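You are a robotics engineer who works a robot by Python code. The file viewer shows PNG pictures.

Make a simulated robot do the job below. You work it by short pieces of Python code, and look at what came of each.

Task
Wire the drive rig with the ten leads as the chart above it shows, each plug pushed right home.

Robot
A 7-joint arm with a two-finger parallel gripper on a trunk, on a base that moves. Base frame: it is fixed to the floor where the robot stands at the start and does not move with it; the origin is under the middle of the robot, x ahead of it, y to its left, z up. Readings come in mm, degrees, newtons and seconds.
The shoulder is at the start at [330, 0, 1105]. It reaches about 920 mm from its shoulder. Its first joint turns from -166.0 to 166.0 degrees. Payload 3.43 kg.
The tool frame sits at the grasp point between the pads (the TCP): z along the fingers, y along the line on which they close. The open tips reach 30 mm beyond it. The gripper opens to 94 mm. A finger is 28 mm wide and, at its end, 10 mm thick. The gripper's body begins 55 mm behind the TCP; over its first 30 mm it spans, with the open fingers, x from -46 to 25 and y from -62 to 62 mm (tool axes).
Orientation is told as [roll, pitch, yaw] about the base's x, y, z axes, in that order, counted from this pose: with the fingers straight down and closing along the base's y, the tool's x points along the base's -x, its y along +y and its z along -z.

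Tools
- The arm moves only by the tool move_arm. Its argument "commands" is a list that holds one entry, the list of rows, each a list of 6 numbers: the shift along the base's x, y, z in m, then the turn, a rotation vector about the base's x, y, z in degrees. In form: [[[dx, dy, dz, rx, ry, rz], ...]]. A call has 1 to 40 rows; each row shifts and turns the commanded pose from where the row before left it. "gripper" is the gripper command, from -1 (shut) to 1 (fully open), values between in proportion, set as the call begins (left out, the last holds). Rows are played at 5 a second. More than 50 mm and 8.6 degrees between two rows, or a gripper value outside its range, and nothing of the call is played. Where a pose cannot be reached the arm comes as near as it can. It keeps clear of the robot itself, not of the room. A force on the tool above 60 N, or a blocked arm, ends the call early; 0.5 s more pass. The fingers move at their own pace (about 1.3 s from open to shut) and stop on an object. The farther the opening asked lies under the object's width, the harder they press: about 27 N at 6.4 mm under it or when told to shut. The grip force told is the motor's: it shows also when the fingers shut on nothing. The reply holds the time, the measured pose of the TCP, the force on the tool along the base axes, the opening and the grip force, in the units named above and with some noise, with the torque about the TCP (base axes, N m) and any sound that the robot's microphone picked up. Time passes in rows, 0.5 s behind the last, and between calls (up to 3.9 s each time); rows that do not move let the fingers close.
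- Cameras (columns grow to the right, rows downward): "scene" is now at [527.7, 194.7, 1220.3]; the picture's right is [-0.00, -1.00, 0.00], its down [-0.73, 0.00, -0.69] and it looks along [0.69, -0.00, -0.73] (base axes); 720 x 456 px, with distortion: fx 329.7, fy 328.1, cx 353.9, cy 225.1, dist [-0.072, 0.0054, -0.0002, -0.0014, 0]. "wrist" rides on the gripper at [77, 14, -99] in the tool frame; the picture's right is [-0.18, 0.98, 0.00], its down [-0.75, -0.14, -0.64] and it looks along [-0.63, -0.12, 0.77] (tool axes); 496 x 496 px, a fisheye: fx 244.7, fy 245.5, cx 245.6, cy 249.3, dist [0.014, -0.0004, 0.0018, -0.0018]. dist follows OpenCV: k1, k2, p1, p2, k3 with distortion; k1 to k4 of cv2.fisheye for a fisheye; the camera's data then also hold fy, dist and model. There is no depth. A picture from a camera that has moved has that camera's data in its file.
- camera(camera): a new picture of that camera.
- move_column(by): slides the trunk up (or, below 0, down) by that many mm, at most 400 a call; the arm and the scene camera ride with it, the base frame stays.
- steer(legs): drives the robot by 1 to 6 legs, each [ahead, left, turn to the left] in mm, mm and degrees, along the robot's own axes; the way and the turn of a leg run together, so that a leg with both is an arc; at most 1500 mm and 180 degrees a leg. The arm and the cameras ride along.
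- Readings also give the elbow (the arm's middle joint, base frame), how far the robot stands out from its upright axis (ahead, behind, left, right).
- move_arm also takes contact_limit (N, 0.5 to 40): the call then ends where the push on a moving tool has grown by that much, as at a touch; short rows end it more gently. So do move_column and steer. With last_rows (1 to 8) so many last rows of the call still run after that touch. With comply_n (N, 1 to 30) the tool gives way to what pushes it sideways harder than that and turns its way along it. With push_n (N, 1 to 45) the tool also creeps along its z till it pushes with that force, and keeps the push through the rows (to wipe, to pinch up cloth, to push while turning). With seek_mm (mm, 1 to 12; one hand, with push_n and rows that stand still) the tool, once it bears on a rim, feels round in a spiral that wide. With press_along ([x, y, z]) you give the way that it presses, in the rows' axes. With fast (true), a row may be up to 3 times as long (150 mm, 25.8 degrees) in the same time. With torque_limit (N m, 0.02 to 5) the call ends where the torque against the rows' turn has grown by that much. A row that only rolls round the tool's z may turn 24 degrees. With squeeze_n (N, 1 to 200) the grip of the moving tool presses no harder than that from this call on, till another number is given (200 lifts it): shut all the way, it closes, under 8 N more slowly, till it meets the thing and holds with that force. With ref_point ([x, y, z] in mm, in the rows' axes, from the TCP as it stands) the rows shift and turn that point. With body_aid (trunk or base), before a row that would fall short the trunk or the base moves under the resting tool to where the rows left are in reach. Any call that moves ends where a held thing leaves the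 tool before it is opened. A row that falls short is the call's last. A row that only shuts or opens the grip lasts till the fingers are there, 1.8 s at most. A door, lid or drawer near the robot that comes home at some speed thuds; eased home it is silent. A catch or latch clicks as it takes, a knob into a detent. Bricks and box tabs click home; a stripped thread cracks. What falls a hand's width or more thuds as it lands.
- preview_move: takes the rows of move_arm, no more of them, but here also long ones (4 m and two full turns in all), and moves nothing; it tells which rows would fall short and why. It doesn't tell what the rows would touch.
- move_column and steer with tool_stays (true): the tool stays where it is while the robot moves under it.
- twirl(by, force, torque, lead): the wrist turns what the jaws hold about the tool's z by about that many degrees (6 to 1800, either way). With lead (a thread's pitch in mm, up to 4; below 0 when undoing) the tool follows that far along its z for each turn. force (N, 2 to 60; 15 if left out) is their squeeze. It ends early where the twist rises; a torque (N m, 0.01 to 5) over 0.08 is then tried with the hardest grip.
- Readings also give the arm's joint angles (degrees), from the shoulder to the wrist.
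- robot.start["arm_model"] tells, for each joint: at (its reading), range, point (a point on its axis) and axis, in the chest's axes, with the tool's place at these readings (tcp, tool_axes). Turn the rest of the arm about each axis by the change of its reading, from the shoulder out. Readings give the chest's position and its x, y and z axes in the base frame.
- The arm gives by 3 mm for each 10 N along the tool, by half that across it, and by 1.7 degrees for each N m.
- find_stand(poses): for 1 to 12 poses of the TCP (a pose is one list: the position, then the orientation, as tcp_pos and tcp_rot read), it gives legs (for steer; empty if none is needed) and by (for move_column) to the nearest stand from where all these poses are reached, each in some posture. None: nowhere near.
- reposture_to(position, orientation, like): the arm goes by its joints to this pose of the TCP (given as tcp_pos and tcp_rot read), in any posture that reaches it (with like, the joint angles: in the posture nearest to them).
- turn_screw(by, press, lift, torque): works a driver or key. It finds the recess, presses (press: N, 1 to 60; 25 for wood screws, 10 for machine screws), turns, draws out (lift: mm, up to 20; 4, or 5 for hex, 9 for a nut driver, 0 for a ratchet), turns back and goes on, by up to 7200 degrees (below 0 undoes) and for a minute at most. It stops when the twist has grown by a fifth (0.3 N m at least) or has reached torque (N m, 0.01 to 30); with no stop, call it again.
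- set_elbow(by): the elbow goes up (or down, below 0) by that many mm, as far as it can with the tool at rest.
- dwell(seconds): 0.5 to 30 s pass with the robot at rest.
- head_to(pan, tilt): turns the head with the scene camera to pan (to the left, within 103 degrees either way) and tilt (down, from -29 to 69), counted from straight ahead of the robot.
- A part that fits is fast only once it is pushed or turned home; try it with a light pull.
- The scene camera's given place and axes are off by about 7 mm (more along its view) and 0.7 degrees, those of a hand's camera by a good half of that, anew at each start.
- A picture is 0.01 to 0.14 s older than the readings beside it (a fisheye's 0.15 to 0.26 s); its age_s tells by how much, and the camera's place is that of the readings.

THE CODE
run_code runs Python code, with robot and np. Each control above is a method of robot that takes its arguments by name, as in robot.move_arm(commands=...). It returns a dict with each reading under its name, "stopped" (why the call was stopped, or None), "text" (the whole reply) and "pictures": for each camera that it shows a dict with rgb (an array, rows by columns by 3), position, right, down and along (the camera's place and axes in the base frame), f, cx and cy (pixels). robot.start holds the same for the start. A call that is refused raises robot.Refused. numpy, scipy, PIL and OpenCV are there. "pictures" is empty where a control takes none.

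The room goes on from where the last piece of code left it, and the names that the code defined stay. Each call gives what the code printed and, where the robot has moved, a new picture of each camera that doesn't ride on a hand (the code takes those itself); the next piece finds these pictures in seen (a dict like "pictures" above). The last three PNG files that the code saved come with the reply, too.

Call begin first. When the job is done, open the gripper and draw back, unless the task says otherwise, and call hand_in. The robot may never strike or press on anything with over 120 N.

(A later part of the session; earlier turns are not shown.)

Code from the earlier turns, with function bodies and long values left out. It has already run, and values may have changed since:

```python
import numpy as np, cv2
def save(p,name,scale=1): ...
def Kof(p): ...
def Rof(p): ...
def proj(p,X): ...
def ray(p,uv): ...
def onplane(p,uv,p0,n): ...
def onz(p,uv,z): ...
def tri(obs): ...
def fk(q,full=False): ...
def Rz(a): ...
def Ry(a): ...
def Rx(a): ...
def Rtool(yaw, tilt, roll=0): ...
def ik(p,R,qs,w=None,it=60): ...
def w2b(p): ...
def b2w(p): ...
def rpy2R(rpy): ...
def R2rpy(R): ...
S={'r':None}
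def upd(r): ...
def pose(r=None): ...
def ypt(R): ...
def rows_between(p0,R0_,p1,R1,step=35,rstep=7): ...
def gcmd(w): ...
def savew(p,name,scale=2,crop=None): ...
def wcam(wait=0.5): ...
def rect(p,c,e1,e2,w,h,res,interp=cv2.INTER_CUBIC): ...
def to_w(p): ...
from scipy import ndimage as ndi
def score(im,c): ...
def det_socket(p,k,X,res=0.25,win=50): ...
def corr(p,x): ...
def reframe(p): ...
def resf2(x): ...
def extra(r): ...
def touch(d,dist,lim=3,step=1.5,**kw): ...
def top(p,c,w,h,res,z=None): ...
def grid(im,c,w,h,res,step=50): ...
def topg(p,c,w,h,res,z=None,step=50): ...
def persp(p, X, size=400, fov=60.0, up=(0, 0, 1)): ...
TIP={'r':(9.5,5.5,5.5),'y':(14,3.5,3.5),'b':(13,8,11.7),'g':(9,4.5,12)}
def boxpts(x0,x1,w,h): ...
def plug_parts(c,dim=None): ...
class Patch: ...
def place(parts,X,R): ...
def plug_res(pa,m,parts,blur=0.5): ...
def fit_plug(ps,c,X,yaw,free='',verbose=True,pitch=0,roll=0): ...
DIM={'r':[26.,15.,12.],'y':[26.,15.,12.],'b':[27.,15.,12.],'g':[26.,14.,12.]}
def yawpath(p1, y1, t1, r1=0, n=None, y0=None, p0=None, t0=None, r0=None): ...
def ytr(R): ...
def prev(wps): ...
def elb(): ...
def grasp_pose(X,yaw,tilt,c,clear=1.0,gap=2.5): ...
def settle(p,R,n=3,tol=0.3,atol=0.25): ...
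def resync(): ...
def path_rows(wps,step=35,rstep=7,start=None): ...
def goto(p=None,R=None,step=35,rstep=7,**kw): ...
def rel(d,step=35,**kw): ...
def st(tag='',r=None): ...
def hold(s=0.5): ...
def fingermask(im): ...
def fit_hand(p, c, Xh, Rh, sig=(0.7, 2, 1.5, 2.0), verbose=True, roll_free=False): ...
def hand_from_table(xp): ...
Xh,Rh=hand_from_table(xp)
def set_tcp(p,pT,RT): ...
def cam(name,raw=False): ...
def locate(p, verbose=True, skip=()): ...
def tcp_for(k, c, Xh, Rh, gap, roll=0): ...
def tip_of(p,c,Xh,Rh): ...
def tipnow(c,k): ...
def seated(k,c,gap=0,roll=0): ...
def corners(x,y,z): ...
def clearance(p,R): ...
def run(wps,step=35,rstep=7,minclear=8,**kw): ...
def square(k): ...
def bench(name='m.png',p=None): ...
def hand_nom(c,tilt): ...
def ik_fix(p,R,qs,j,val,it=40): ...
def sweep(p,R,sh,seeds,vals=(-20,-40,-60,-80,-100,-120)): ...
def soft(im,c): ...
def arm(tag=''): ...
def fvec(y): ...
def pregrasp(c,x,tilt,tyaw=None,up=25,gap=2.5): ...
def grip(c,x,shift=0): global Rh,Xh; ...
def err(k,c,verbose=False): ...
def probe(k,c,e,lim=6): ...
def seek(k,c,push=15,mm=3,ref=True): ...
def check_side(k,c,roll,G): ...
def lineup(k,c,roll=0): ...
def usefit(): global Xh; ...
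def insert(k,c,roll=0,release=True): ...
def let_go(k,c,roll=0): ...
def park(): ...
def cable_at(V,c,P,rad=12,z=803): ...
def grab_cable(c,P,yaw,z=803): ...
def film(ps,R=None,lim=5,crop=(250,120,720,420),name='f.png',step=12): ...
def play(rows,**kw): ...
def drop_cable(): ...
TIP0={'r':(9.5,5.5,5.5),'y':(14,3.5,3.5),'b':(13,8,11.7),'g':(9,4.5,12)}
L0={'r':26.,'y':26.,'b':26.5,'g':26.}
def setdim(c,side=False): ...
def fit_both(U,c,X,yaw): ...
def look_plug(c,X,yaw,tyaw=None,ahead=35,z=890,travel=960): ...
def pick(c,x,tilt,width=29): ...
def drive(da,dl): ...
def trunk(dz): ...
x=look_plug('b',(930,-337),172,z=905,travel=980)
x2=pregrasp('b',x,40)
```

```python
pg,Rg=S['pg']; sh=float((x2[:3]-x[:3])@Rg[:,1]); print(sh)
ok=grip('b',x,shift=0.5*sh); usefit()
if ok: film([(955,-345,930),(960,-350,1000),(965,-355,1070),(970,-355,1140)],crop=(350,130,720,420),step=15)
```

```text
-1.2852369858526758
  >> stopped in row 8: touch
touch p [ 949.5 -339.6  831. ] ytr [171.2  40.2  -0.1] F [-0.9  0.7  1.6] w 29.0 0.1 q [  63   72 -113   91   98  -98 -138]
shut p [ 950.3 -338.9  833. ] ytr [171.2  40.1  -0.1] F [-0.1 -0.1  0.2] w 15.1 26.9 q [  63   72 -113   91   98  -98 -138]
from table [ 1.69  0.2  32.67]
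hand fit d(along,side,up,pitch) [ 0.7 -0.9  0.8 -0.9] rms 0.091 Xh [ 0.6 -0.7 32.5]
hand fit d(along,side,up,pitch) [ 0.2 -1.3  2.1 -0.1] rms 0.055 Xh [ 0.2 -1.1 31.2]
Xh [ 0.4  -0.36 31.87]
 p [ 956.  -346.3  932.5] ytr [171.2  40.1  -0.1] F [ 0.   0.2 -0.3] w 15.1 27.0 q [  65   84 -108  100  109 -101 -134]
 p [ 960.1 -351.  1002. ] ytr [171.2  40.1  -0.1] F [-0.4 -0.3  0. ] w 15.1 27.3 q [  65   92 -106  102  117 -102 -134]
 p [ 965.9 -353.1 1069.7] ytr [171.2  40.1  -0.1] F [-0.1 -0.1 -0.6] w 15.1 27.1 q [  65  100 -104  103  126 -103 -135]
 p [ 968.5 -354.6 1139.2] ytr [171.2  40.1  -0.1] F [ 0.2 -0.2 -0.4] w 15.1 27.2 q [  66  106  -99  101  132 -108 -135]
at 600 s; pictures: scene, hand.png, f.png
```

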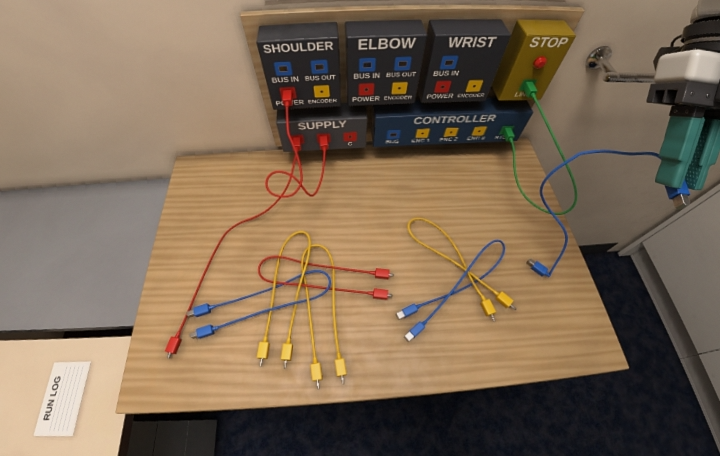

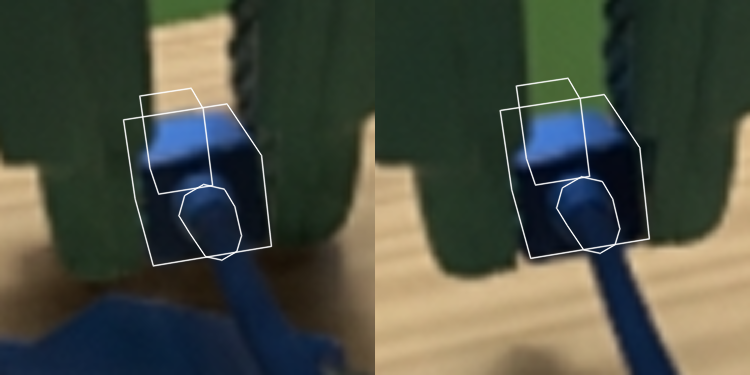

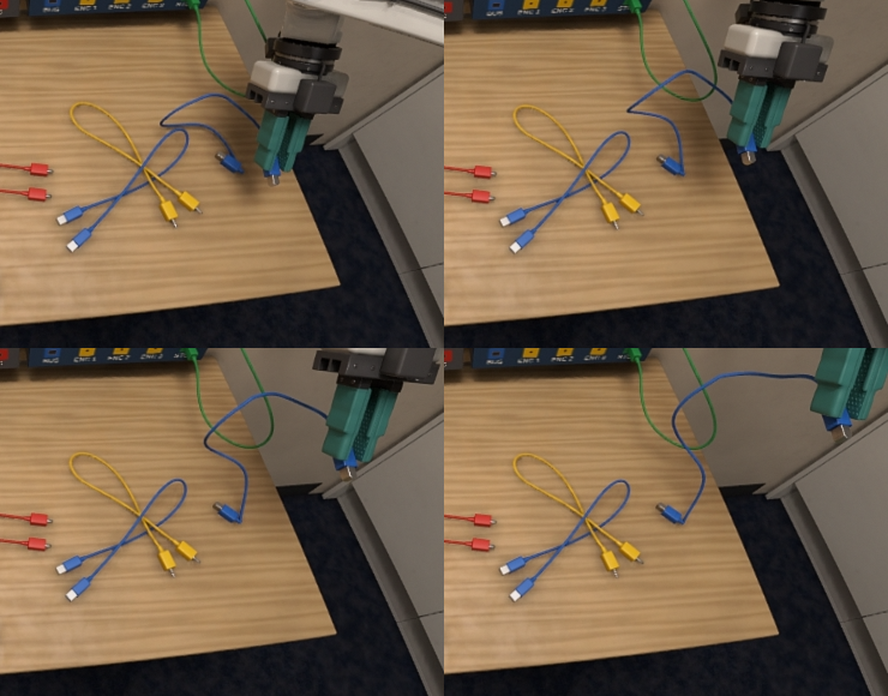

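```python
def edges_of(c):
    L,W,Hh=DIM[c]; r=0.35
    ys=np.linspace(-2,W/2-2,9)
    ft=[[L/2-r,-y,Hh/2-r] for y in ys]; rt=[[-L/2+r,y,Hh/2-r] for y in np.linspace(-W/2+2,W/2-2,9)]
    rb=[[-L/2+r,y,-Hh/2+r] for y in np.r_[np.linspace(-W/2+1.2,-W/2+3.5,4),np.linspace(W/2-3.5,W/2-1.2,4)]]
    return np.array(ft),np.array(rt),np.array(rb)
def wire(pa,c,X,R,scale=4):
    im=cv2.resize(pa.im,None,fx=scale,fy=scale,interpolation=cv2.INTER_CUBIC); im=np.clip((im/255.)**0.6*255,0,255).astype(np.uint8)
    L,W,Hh=DIM[c]; P=boxpts(-L/2,L/2,W,Hh)@R.T+X; uv=(pa.pr(P)+.5)*scale-.5
    for i,j in [(0,1),(1,3),(3,2),(2,0),(1,5),(3,7),(5,7)]:
        cv2.line(im,tuple(np.round(uv[i]*16).astype(int)),tuple(np.round(uv[j]*16).astype(int)),(255,255,255),1,cv2.LINE_AA,4)
    return im
def fit_edges(G,c,Xh,Rh,verbose=True):
    pT,RT=G['tcp']; X0=pT+RT@Xh; R0_=RT@Rh
    pa=Patch(G,X0,36,120); f=np.sqrt(pa.im.astype(float)+2)
    gy=np.sqrt(sum(ndi.gaussian_filter(f[...,i],1.2,order=(1,0))**2 for i in range(3)))
    E=edges_of(c); best=[]
    for al in np.arange(-2,2.1,1):
        for up in np.arange(-3.5,3.6,0.25):
            for pi in np.arange(-10,10.1,0.5):
                R=R0_@Ry(-pi); X=X0+R0_@[al,0,up]
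                uv=pa.pr(np.concatenate(E)@R.T+X); g=ndi.map_coordinates(gy,[uv[:,1],uv[:,0]],order=1)
                s=np.log(g[:9].mean()+.03)+np.log(g[9:18].mean()+.03)+0.6*np.log(g[18:].mean()+.03)-0.04*al**2
                best.append((s,al,up,pi))
    s,al,up,pi=max(best); R=R0_@Ry(-pi); X=X0+R0_@[al,0,up]
    if verbose: print('edge fit along,up,pitch',al,up,pi)
    return (X-pT)@RT,RT.T@R,np.hstack([wire(pa,c,X0,R0_,3),wire(pa,c,X,R,3)])
Xh=np.array([1.69,0.0,32.67])
G=wcam(); a,b,i1=fit_edges(S['G'],'b',Xh,Rh); a2,b2,i2=fit_edges(G,'b',Xh,Rh); print(a,a2)
save(np.vstack([i1,i2]),'a.png')
```

```text
edge fit along,up,pitch -1.0 1.75 -3.0
edge fit along,up,pitch 0.0 3.25 10.0
[ 1.33 -0.   30.69] [-0.4  -0.   30.18]
at 601 s; pictures: scene, a.png
```

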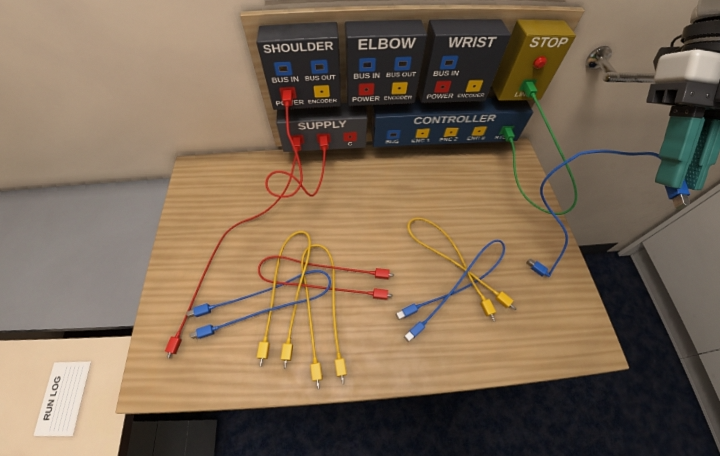

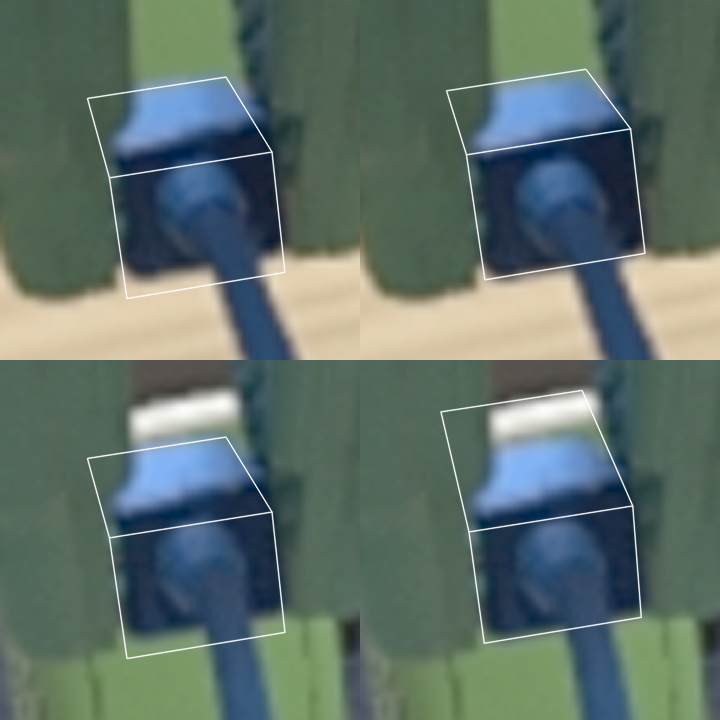

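```python
Xh=Xh+Rh@[-0.5,0,1.4]; Rh=Rh@Ry(4.5)
pT,RT=G['tcp']; save(wire(Patch(G,pT+RT@Xh,36,120),'b',pT+RT@Xh,RT@Rh,3),'a.png')
wps=yawpath([1060,-260,1100],70,35)+yawpath([1170,-140,1000],0,44,90,p0=[1060,-260,1100],y0=70,t0=35,r0=0,n=8)
pB,RB=tcp_for('BUS','b',Xh,Rh,22,90)
prev(wps+[(pB,RB)])
run(wps,step=25,rstep=6); st(); arm()
```

```text
every row is in reach
 p [1171.4 -141.4  999.6] ytr [-70.5 -26.6  89.8] F [-0.1 -0.4  0. ] w 15.2 27.1 q [ 72  58 -98 105 138 -10   9]
 elbow [ 736. -451. 1076.] fore end [1021. -282. 1064.] wrist [1028. -289. 1001.] chest [ 595. -170. 1276.]
at 610 s; pictures: scene, a.png
```

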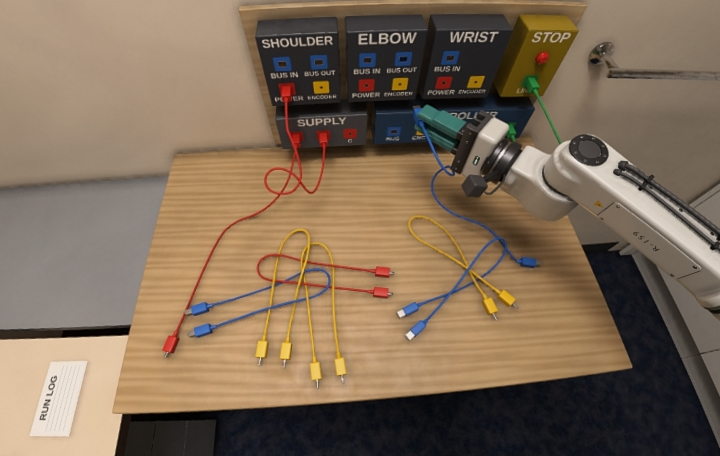

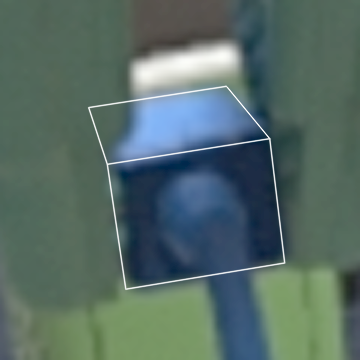

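```python
goto(pB+[-8,0,50],RB,step=15,rstep=4); st(); arm()
goto(pB,RB,step=10,contact_limit=6); st(); arm()
if not S['r']['stopped']: insert('BUS','b',90)
```

```text
p [1196.9 -124.8  936.8] ytr [225.6 -90.   89.8] F [-0.4 -0.1  0.6] w 15.2 27.0 q [ 66  46 -90  92 133 -18   4]
 elbow [ 746. -396. 1021.] fore end [1050. -268. 1002.] wrist [1053. -271.  937.] chest [ 595. -170. 1276.]
 p [1208.4 -125.5  886.4] ytr [252.2 -63.4  89.8] F [1.  0.3 0.4] w 15.1 26.6 q [ 61  38 -81  81 131 -28  -3]
 elbow [ 747. -354.  990.] fore end [1066. -275.  951.] wrist [1063. -272.  887.] chest [ 595. -170. 1276.]
at 22 p [1206.2 -124.7  886.1] ytr [ 91.  135.   89.7] F [ 0.4 -0.2  0.1] w 15.1 27.2 q [ 61  38 -81  81 131 -28  -4]
 elbow [ 746. -353.  988.] fore end [1065. -275.  950.] wrist [1063. -272.  886.] chest [ 595. -170. 1276.]
locate ['SHout', 'ELin', 'ELout', 'WRin', 'SHenc', 'ELpow', 'ELenc', 'C'] d [ 0.12 -1.26 -0.92  0.07  0.03  0.05] rms px 0.03
  tip err [-21.2  -2.7  -1.5] axis yaw,pitch [0.4 0.3] F [ 0.2 -0.2 -0.1]
  tip err [-12.8   0.5   0.7] axis yaw,pitch [0.4 0.3] F [-0.1 -0.2 -0.1]
  tip err [-5.7  0.9  0. ] axis yaw,pitch [0.4 0.3] F [ 0.3 -0.  -0.1]
  tip err [-5.5 -0.6  0.4] axis yaw,pitch [0.4 0.3] F [-0.2 -0.1 -0.2]
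  tip err [-5.4  0.3 -1.1] axis yaw,pitch [0.4 0.3] F [-0.2 -0.3 -0.3]
  >> stopped in row 13: touch
  tip err [ 0.6  0.6 -0.9] axis yaw,pitch [0.4 0.4] F [-1.7 -0.6  0.5]
  >> the tool went since the first touch: [12.6, 0.6, 1.1] | heard: snap | stopped in row 5: it sank and bears again, or is held from two sides; the commanded pose is now the measured one
  tip err [13.  -1.5  0.3] axis yaw,pitch [0.8 0.2] F [-2.2  0.   1.4]
RESULT BUS snap True depth 13.0 width 15.1
at 635 s; pictures: scene, chk.png
```

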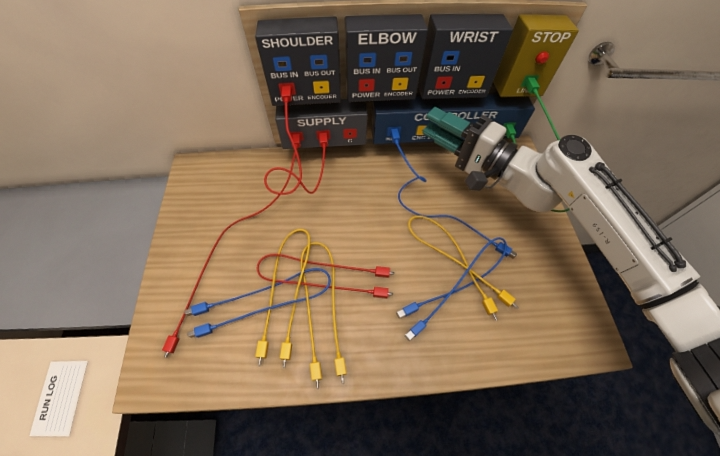

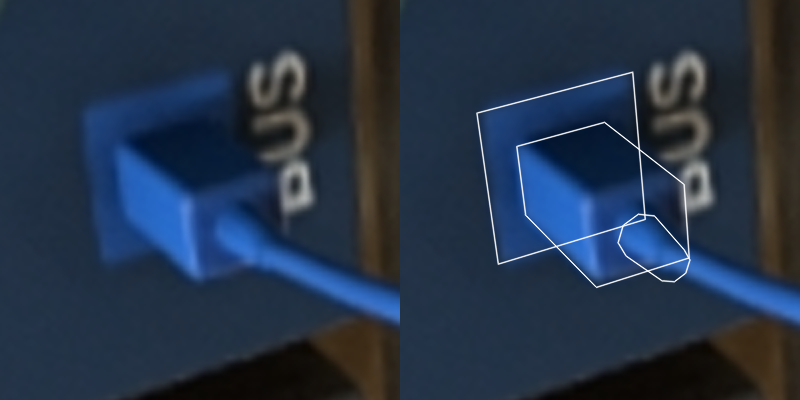

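```python
def unroll(tilt=45,roll=90,z=1080,yaw=50):
    p=S['cmd'][0]; q=[min(p[0],1170),p[1],max(p[2],z)]
    goto(q,Rtool(0,tilt,roll),step=20)
    run(yawpath([1110,p[1]-20,q[2]],yaw,15,0,y0=0,t0=tilt,r0=roll,n=8),rstep=6)
unroll(); st(); park(); M=bench()
```

```text
p [1110.6 -194.1 1080.1] ytr [49.8 15.  -0.3] F [ 0.3 -0.2  0.2] w 27.0 0.2 q [  57  110 -105  118   98  -53    9]
at 644 s; pictures: scene, m.png
```

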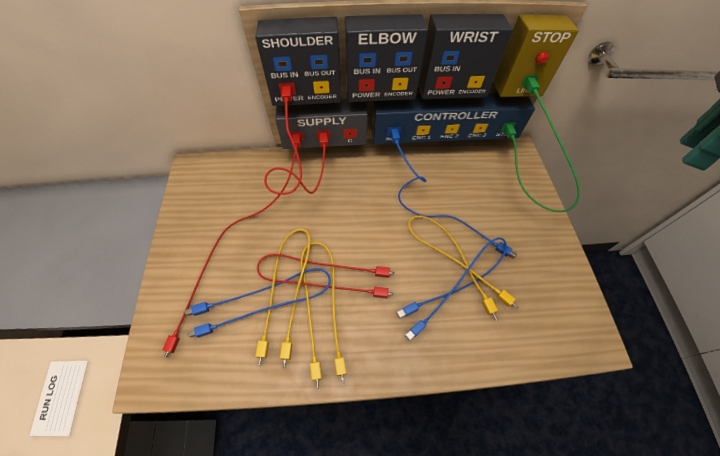

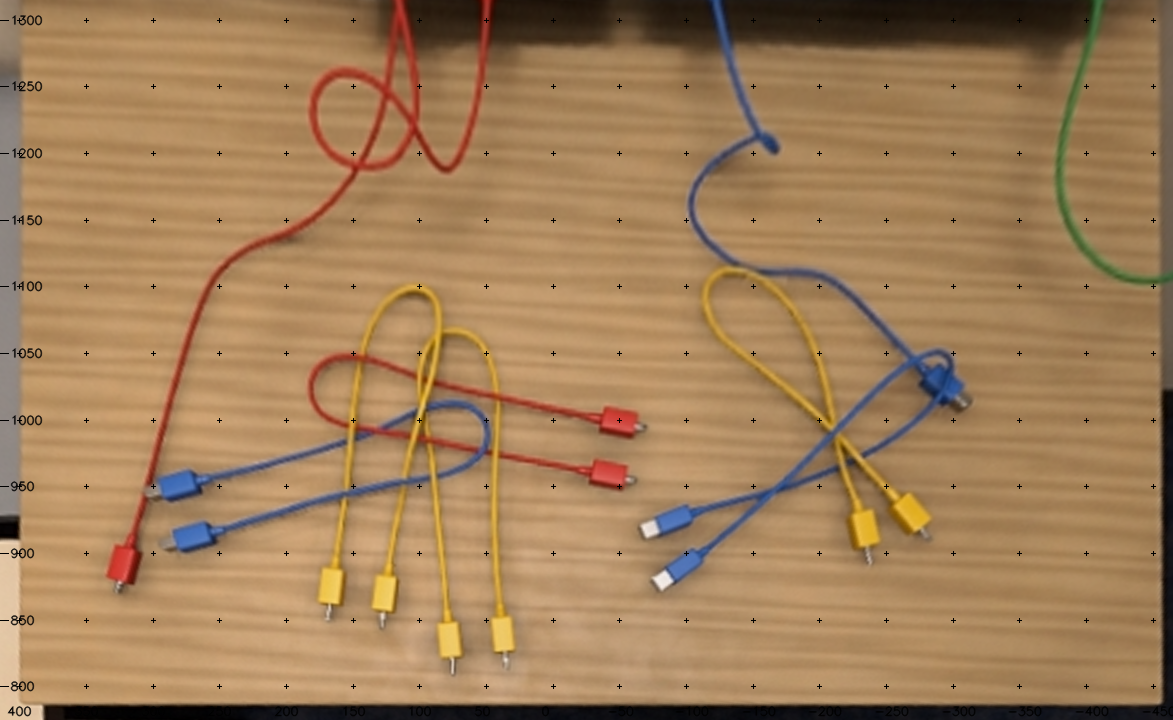

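```python
x=look_plug('b',(886,-93),123,travel=990); print(S['side'])
ok=pick('b',x,30); print(ok); st()
```

```text
off by [  57.16 -145.8    46.3 ] [ -3.91  -1.05 -24.48]
  >> out of reach, approached as far as the arm can: row 8 (row 8: joint 4 at its end (1 is at the shoulder); short by 23.0 mm and 4.0 degrees)
Traceback (most recent call last):
  File "code77", line 2, in <module>
    x=look_plug('b',(886,-93),123,travel=990); print(S['side'])
  File "code67", line 20, in look_plug
    run(yawpath([p[0],p[1],zt],tyaw,10),gripper=gcmd(29))
    ~~~^^^^^^^^^^^^^^^^^^^^^^^^^^^^^^^^^^^^^^^^^^^^^^^^^^
  File "code30", line 14, in run
    return play(rows,**kw)
  File "code59", line 5, in play
    if r['stopped'] and 'out of reach' in r['stopped'] or 'out of reach' in S['extra']: raise RuntimeError('out of reach')
                                                                                        ^^^^^^^^^^^^^^^^^^^^^^^^^^^^^^^^^^
RuntimeError: out of reach
at 646 s; pictures: scene
```

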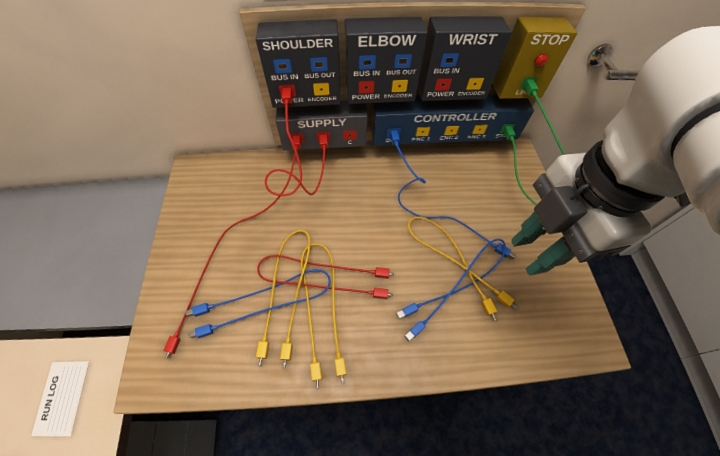

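```python
drive(-80,30); st()
goto([930,-150,950],Rtool(110,10))
x=look_plug('b',(886,-93),123,travel=940); print(S['side'])
ok=pick('b',x,30); print(ok); st()
```

```text
drive None [ 518. -139. 1280.]
 p [ 925.6 -207.5 1045.8] ytr [98.4  6.1  0.5] F [-1.3 -0.7 -0.1] w 28.9 0.0 q [ 69  97 -99 131  94 -74 -37]
flat [890.7 -96.2 806.6 125.1] 0.179 side [891.6 -97.5 808.1 125.2] 0.247
False
pre p [ 901.6 -109.6  858.6] ytr [125.   30.1   0. ] F [-0.3 -0.5  0.3] w 28.9 0.1 q [  60   73 -114  112   95  -65  -75]
 elbow [ 732. -419. 1163.] fore end [ 915. -161. 1066.] wrist [ 960. -195. 1035.] chest [ 517. -139. 1283.]
clear [246.  61.]
b [890.7 -95.4 806.6 123.7   0.    0.   26.5  15.   12. ] rms 0.259
side shift -0.4
  >> stopped in row 10: touch
touch p [ 900.7 -109.4  833.3] ytr [125.   30.1   0. ] F [-1.  -0.1  1. ] w 28.9 0.1 q [  59   71 -115  109   93  -64  -76]
shut p [ 900.1 -109.   832.2] ytr [125.   30.1   0. ] F [-0.3  0.2  0.3] w 12.9 27.4 q [  59   71 -115  110   93  -64  -76]
from table [ 0.04  0.2  31.14]
hand fit d(along,side,up,pitch) [-1.9 -2.3  2.   1.5] rms 0.181 Xh [ 0.7 -2.1 28.5]
hand fit d(along,side,up,pitch) [-1.  -1.7  1.5  0.8] rms 0.107 Xh [ 0.1 -1.5 29.3]
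WIDTH differs
False
 p [ 899.3 -108.3  857.8] ytr [125.   30.1   0. ] F [ 0.2 -0.4 -0.4] w 12.9 26.7 q [  60   73 -113  113   94  -65  -74]
at 662 s; pictures: scene, look.png, pre.png, hand.png
```

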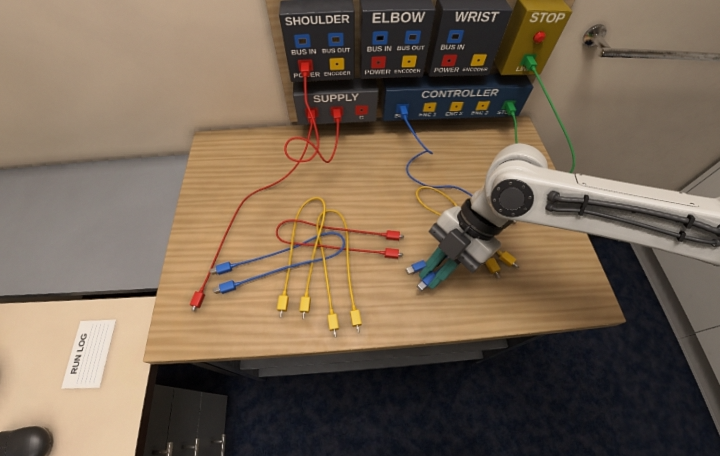

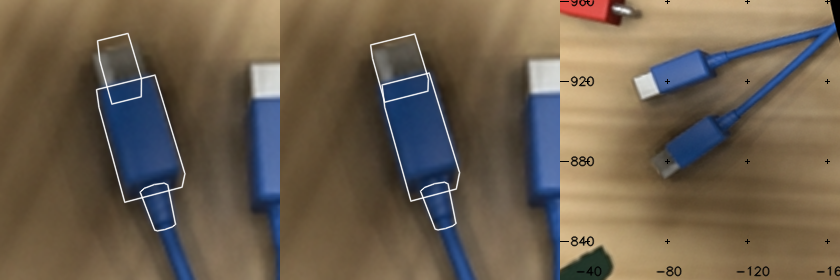

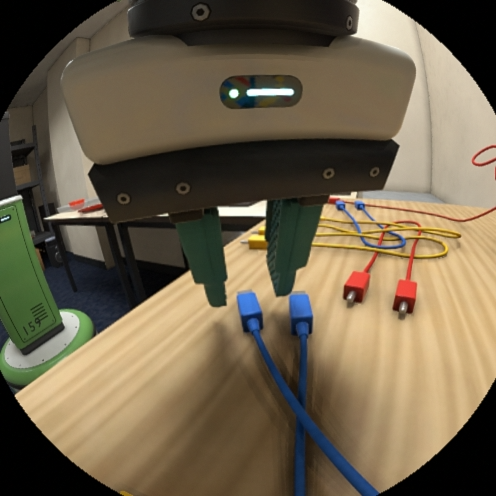

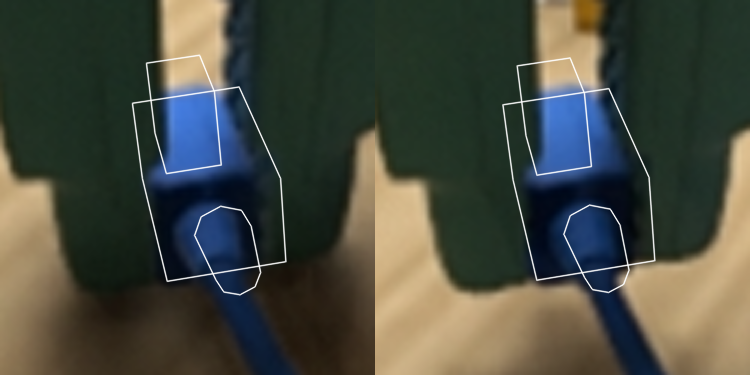

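```python
def setdim(c,side=False):
    h=13. if c=='b' else 12.
    DIM[c]=[L0[c],h,15.] if side else [L0[c],15.,h]; t=TIP0[c]; TIP[c]=(t[0],t[2],t[1]) if side else t; S['side']=side
def set_down(zg):
    p=S['cmd'][0]; goto([p[0],p[1],zg+5],step=8,contact_limit=5); touch([0,0,-1],8,lim=2.5,step=1); hold(); st('down')
    play([[0]*6]*3,gripper=gcmd(29)); rel([0,0,35],step=8)
fr=[]
for p,y in [((890,-200,920),125),((880,-330,920),140),((830,-440,890),150),((790,-430,870),140),((835,-330,855),105),((842,-270,850),95)]:
    goto(p,Rtool(y,30),step=15); fr.append(cam('scene')['rgb'][150:380,370:680]); 
save(np.vstack([np.hstack(fr[:3]),np.hstack(fr[3:])]),'f.png',1.2); st()
```

```text
p [ 842.  -269.4  849.3] ytr [95.2 29.9 -0.2] F [ 0.6 -0.7  0. ] w 12.9 26.7 q [  91   73 -117  120   89  -62  -68]
at 674 s; pictures: scene, f.png
```

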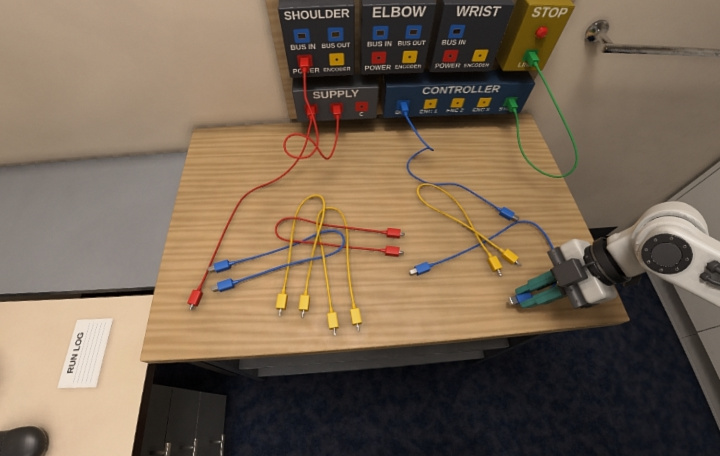

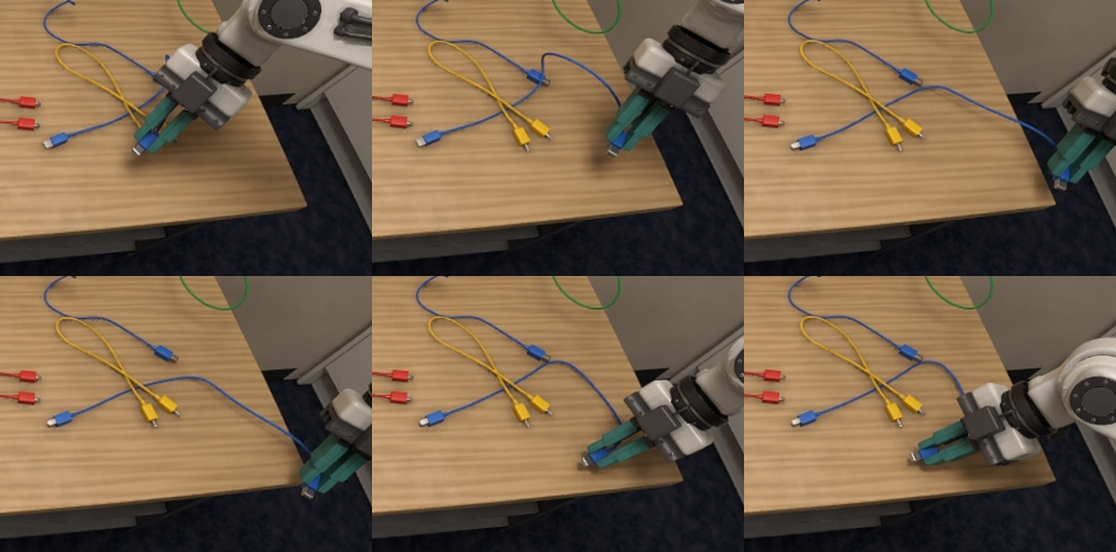

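```python
goto([835,-315,850],Rtool(100,30),step=10); set_down(832.5)
rel([0,0,70]); goto([870,-270,950],Rtool(170,10)); goto([875,-255,905],Rtool(190,10)); U=wcam(); st()
save(topg(U,(940,-255),160,150,0.3,step=25),'a.png')
```

```text
>> stopped in row 6: touch
down p [ 836.  -314.4  833.8] ytr [100.1  30.    0.1] F [-0.6  0.4  0.8] w 12.9 27.2 q [  92   74 -116  113   95  -66  -81]
 p [ 874.4 -255.1  905. ] ytr [189.8   9.9   0. ] F [ 0.  -0.1  0.1] w 28.7 0.0 q [  71   85 -117  127   77  -78 -130]
at 687 s; pictures: scene, a.png
```

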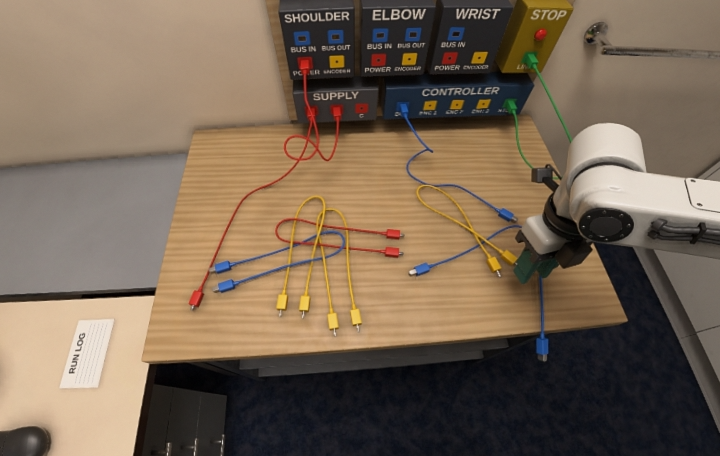

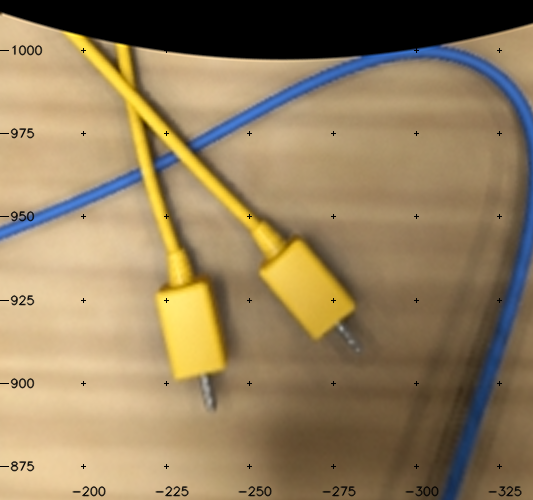

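```python
goto([830,-280,930],Rtool(175,10)); goto([770,-295,915],Rtool(170,10)); U=wcam(); st(); arm()
A1=cam('scene')
save(np.hstack([topg(U,(800,-300),140,170,0.35,step=25),cv2.resize(persp(A1,[790,-300,800],486,200),(486,486))]),'a.png')
```

```text
p [ 768.7 -293.2  915.5] ytr [170.2  10.3   0.1] F [-0.1 -0.1  0.5] w 28.7 0.0 q [  90   87 -122  141   72  -78 -115]
 elbow [ 560. -507. 1238.] fore end [ 754. -262. 1128.] wrist [ 806. -299. 1118.] chest [ 517. -139. 1279.]
at 689 s; pictures: scene, a.png
```

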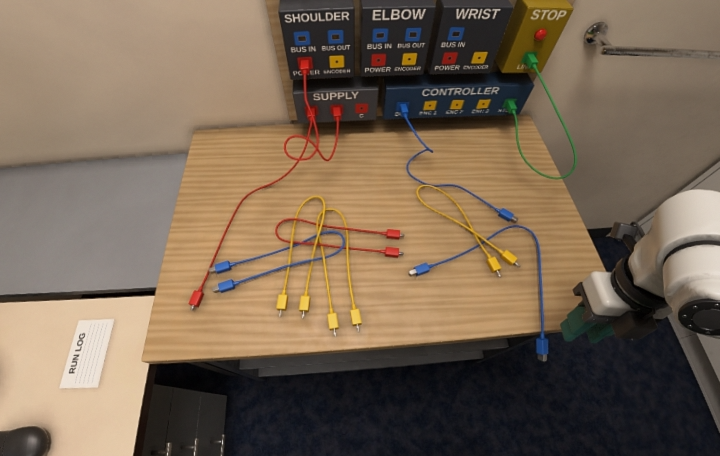

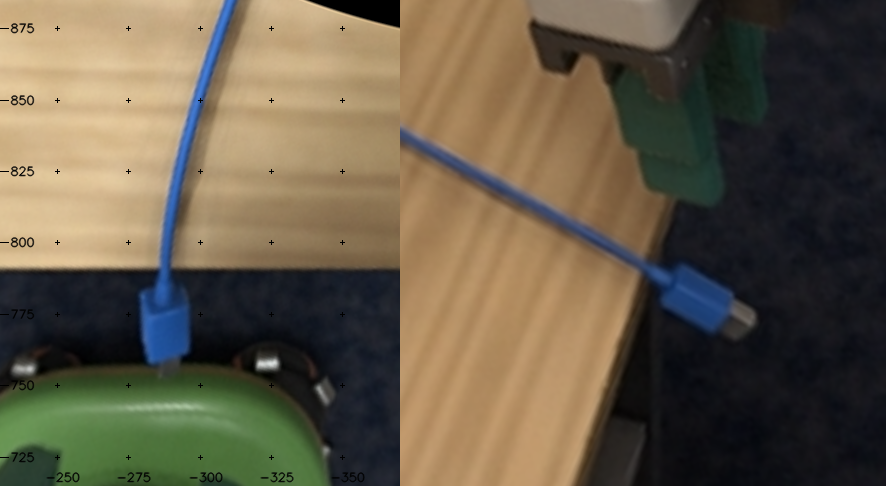

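```python
def grab_cable(c,P,yaw,z=803,travel=960):
    run(yawpath([P[0],P[1],travel],yaw,0),gripper=gcmd(24))
    goto(np.r_[np.array(P)+fvec(yaw)[:2]*30,890],Rtool(yaw,0)); V=wcam()
    Q,ang,ar=cable_at(V,c,P,z=z); ang=yaw+(ang-yaw+90)%180-90; print('cable',Q,round(ang),'area',round(ar))
    save(topg(V,Q,120,120,0.4,z=z,step=20),'look.png')
    if not 50<ar<170: return False
    goto([Q[0],Q[1],870],Rtool(ang,0)); goto([Q[0],Q[1],836],step=8,contact_limit=5)
    touch([0,0,-1],9,lim=2.5,step=1); rel([0,0,0.8])
    play([[0]*6]*2,gripper=-1); hold(); st('shut'); return S['r']['grip_width']>1.5
ok=grab_cable('b',(935,-326),168,z=815,travel=935)
if ok:
    rel([0,0,4]); rel([62,-32,0],step=5); rel([0,0,-3]); hold()
    drop_cable(); rel([0,0,60],step=15)
    goto([890,-255,935],Rtool(185,10)); goto([875,-255,905],Rtool(190,10)); U=wcam(); save(topg(U,(920,-265),200,170,0.35,step=25),'a.png')
```

```text
cable [ 934.69 -328.8 ] 163 area 102
  >> stopped in row 8: touch
shut p [ 934.3 -328.3  831.3] ytr [163.4  -0.    0. ] F [-0.1 -0.1 -0.4] w 3.0 26.7 q [  75   75 -119  109   65  -69 -119]
at 712 s; pictures: scene, look.png, rel.png, a.png
```

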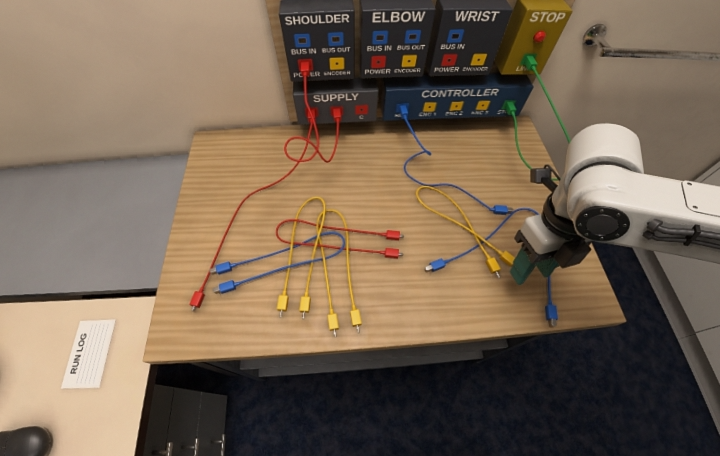

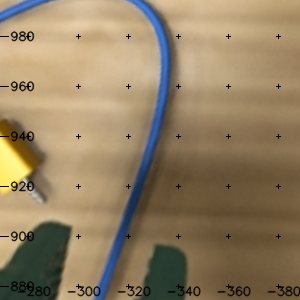

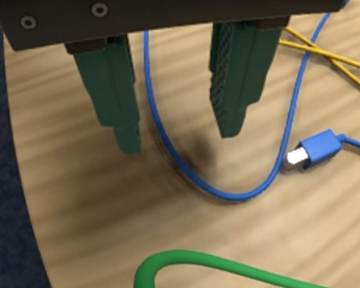

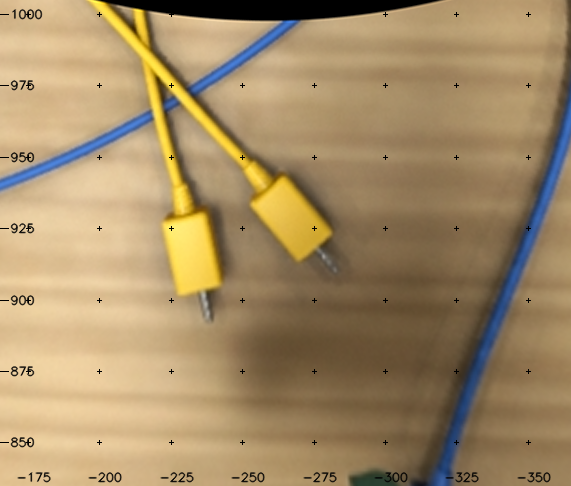

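```python
setdim('y'); x,im=fit_plug([U],'y',(928,-268),218)
goto([895,-292,895],Rtool(215,10)); U=wcam(); x,im2=fit_plug([U],'y',x[:2],x[3]); save(np.hstack([im,im2]),'look.png'); st()
pg,Rg=grasp_pose(x,x[3],35,'y'); prev([(pg+[0,0,35],Rg),(pg,Rg)])
ok=pick('y',x,35); print(ok)
```

```text
y [ 930.4 -266.5  806.6  220.     0.     0.    26.    15.    12. ] rms 0.363
y [ 931.  -266.   806.6  219.9    0.     0.    26.    15.    12. ] rms 0.359
 p [ 895.3 -292.8  895. ] ytr [214.9   9.8  -0.1] F [-0.1 -0.2 -0.2] w 40.5 0.0 q [  71   85 -118  121   74  -78 -159]
every row is in reach
pre p [ 943.9 -252.7  858.8] ytr [220.2  34.9   0. ] F [-0.2  0.4  0.2] w 40.5 0.0 q [  44   81 -120   96   87  -95 -164]
 elbow [ 804. -363. 1203.] fore end [ 983. -139. 1037.] wrist [1034. -177. 1027.] chest [ 516. -139. 1282.]
clear [170.  50.]
y [ 930.8 -264.6  806.6  219.4    0.     0.    26.    15.    12. ] rms 0.199
side shift -1.3
  >> stopped in row 4: touch
early touch p [ 944.4 -254.   845.7] ytr [220.1  34.8  -0.1] F [0.5 0.9 1.4] w 40.5 0.1 q [  44   79 -121   94   86  -94 -164]
False
at 717 s; pictures: scene, look.png, pre.png
```

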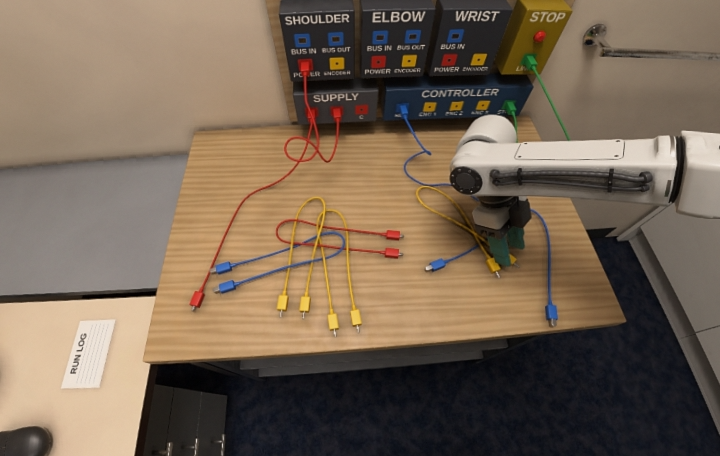

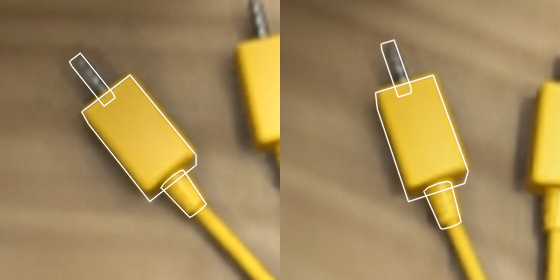

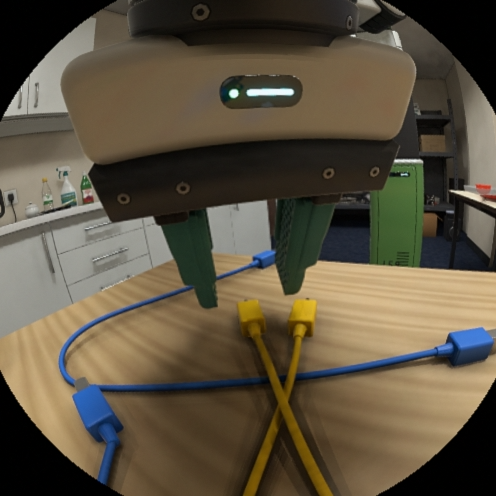

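```python
def pick(c,x,tilt,width=28):
    if abs(S['r']['grip_width']-width)>1.5: play([[0]*6],gripper=gcmd(width))
    x2=pregrasp(c,x,tilt); pg,Rg=S['pg']; sh=float((x2[:3]-x[:3])@Rg[:,1]); print('side shift',round(sh,1))
    if abs(sh)>2.5: return False
    ok=grip(c,x,shift=0.5*sh)
    if ok: usefit()
    if ok and abs(S['r']['grip_width']-(DIM[c][1]-0.2))>1.2: print('WIDTH differs'); return False
    return ok
rel([0,0,20],step=8)
TIP0['y']=(12,3.5,3.5); setdim('y')
ok=pick('y',x,35,width=25); print(ok)
```

```text
pre p [ 944.9 -254.5  860.6] ytr [219.5  35.   -0.1] F [0.5 0.5 0.7] w 24.9 0.0 q [  45   80 -120   95   86  -95 -164]
 elbow [ 801. -365. 1200.] fore end [ 984. -142. 1038.] wrist [1035. -180. 1027.] chest [ 516. -139. 1282.]
clear [170.  50.]
y [ 930.5 -265.4  806.6  219.1    0.     0.    26.    15.    12. ] rms 0.185
side shift -0.8
  >> stopped in row 10: touch
touch p [ 945.5 -254.8  832.6] ytr [220.  35.   0.] F [-0.7 -0.4  1.7] w 24.9 0.2 q [  44   77 -121   92   84  -94 -165]
shut p [ 946.5 -256.   834.6] ytr [220.   34.9   0. ] F [-0.1 -0.7 -0.1] w 14.8 27.1 q [  44   77 -121   92   84  -94 -165]
from table [ 0.58  0.2  33.47]
hand fit d(along,side,up,pitch) [ 0.4 -0.2 -0.1 -0.1] rms 0.204 Xh [ 0.3 -0.  33.7]
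hand fit d(along,side,up,pitch) [ 1.7 -0.3 -0.4 -1.2] rms 0.24 Xh [-0.5 -0.1 34.8]
Xh [-0.12  0.07 34.26]
True
at 729 s; pictures: scene, pre.png, hand.png
```

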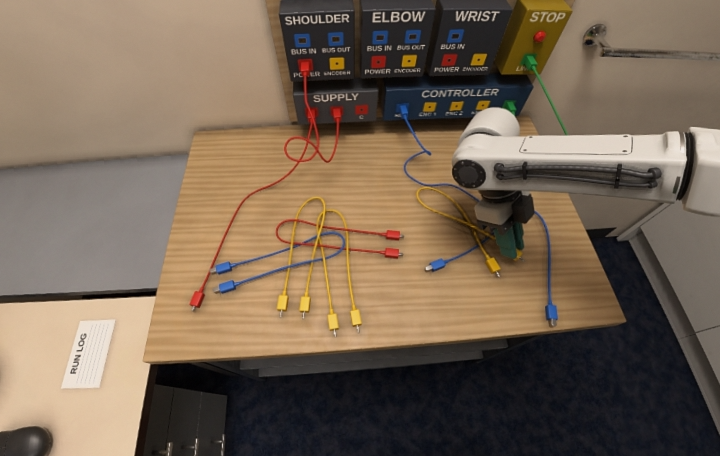

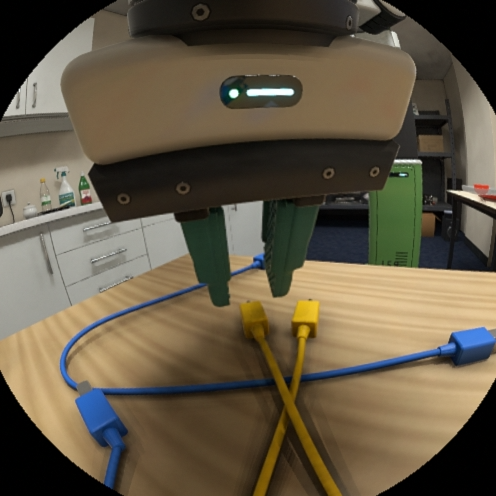

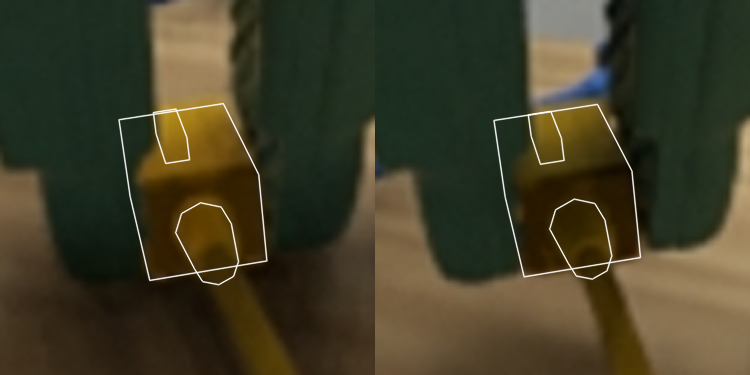

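```python
Xh=np.array([0.3,0.1,33.6])
run([([950,-240,930],Rtool(215,30))]+yawpath([1030,-170,1000],110,25,p0=[950,-240,930],y0=215,t0=30,r0=0)+yawpath([1160,-265,990],0,35,-12,p0=[1030,-170,1000],y0=110,t0=25,r0=0),step=25)
st(); arm()
insert('ENC3','y',-12)
```

```text
p [1159.2 -265.4  988.6] ytr [ -0.   35.5 -11.8] F [-0.3  0.9  0. ] w 14.8 27.5 q [  56   78 -104   99   39  -65   55]
 elbow [ 752. -413. 1189.] fore end [ 996. -202. 1116.] wrist [1039. -231. 1154.] chest [ 515. -139. 1278.]
at 22 p [1208.8 -278.9  910.8] ytr [  0.   35.3 -11.7] F [-0.3  0.3  0. ] w 14.8 27.0 q [  48   72 -106   79   38  -53   52]
 elbow [ 783. -370. 1154.] fore end [1050. -211. 1038.] wrist [1091. -245. 1075.] chest [ 517. -139. 1275.]
locate ['ELenc', 'ENC1', 'ENC2'] d [ 0.58  0.57  0.13  0.03  0.02 -0.03] rms px 0.04
  tip err [-21.3   1.8  -3.5] axis yaw,pitch [0.  0.3] F [ 0.1 -0.1 -0. ]
  tip err [-11.9  -0.3   3. ] axis yaw,pitch [0.1 0.3] F [-0.1  0.1 -0.3]
  tip err [-7.1  0.6 -0. ] axis yaw,pitch [0.1 0.3] F [ 0.1  0.2 -0.2]
  tip err [-7.  -0.4 -0.6] axis yaw,pitch [0.  0.2] F [ 0.1  0.6 -0.1]
  tip err [-7.  -0.4 -0.5] axis yaw,pitch [0.  0.2] F [-0.1 -0.2 -0.6]
  tip err [3.8 0.1 0.6] axis yaw,pitch [ 0.  -0.2] F [-2.8  1.6 -0.8]
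  >> the tool went since the first touch: [5.7, 2.5, -0.5] | heard: snap | stopped in row 5: it sank and bears again, or is held from two sides; the commanded pose is now the measured one
  tip err [11.1  0.2  0.4] axis yaw,pitch [-0.4  0.3] F [-2.1 -0.1  1.3]
RESULT ENC3 snap True depth 11.1 width 14.8
at 754 s; pictures: scene, chk.png
```

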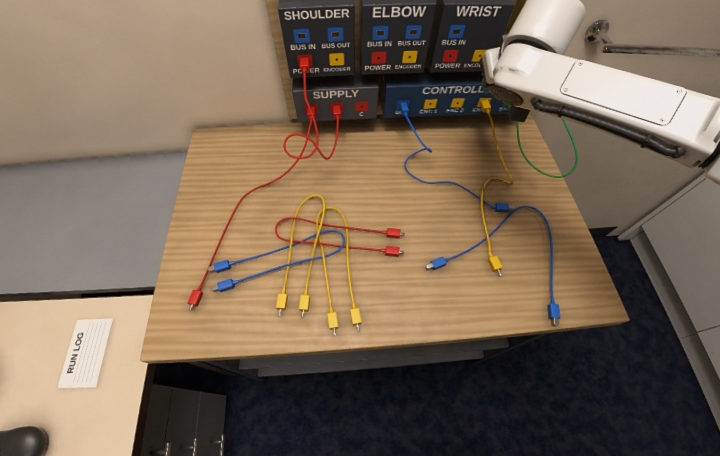

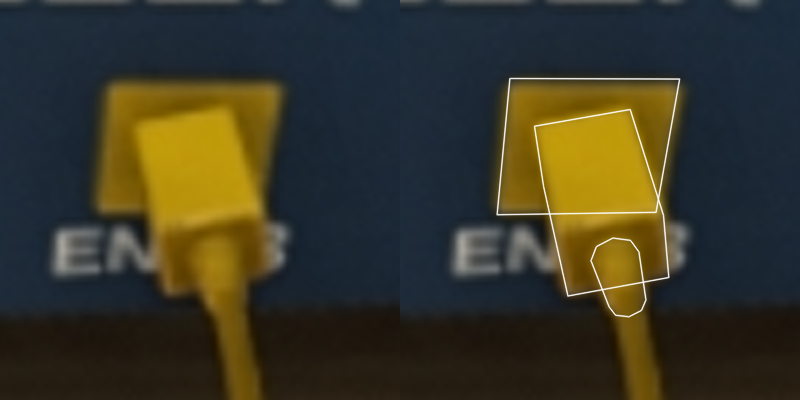

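```python
goto([1120,-240,1050],Rtool(0,25)); drive(40,40)
run(yawpath([1070,40,1020],90,0))
ok=grab_cable('y',(1097,104),90,z=812,travel=1000)
if ok: film([(1100,100,900),(1110,85,960),(1120,60,1020),(1125,35,1075)],crop=(120,80,480,360),step=12)
```

```text
drive None [ 557.  -98. 1276.]
cable [1096.38  104.12] 78 area 97
  >> stopped in row 9: touch
shut p [1097.3  104.1  829.8] ytr [78.6 -0.  -0.1] F [-0.7  0.1 -0. ] w 3.2 27.0 q [  17   72 -107   81   74  -72   -7]
 p [1099.7  100.4  898.5] ytr [78.6 -0.  -0.1] F [-0.1 -0.1 -0.5] w 3.2 27.0 q [  20   78 -103   89   77  -77   -5]
 p [1109.    87.1  960.1] ytr [78.6 -0.  -0.1] F [ 0.3 -0.2 -0.4] w 3.2 26.9 q [ 22  82 -99  91  82 -82  -6]
 p [1119.4   60.9 1021.2] ytr [78.6 -0.  -0.1] F [-0.2  0.  -0.5] w 3.2 27.2 q [ 25  87 -94  93  86 -86  -9]
 p [1125.5   34.  1075. ] ytr [78.6 -0.  -0.1] F [ 0.1  0.1 -0.5] w 3.2 26.7 q [ 28  92 -91  94  92 -89 -11]
at 785 s; pictures: scene, look.png, f.png
```

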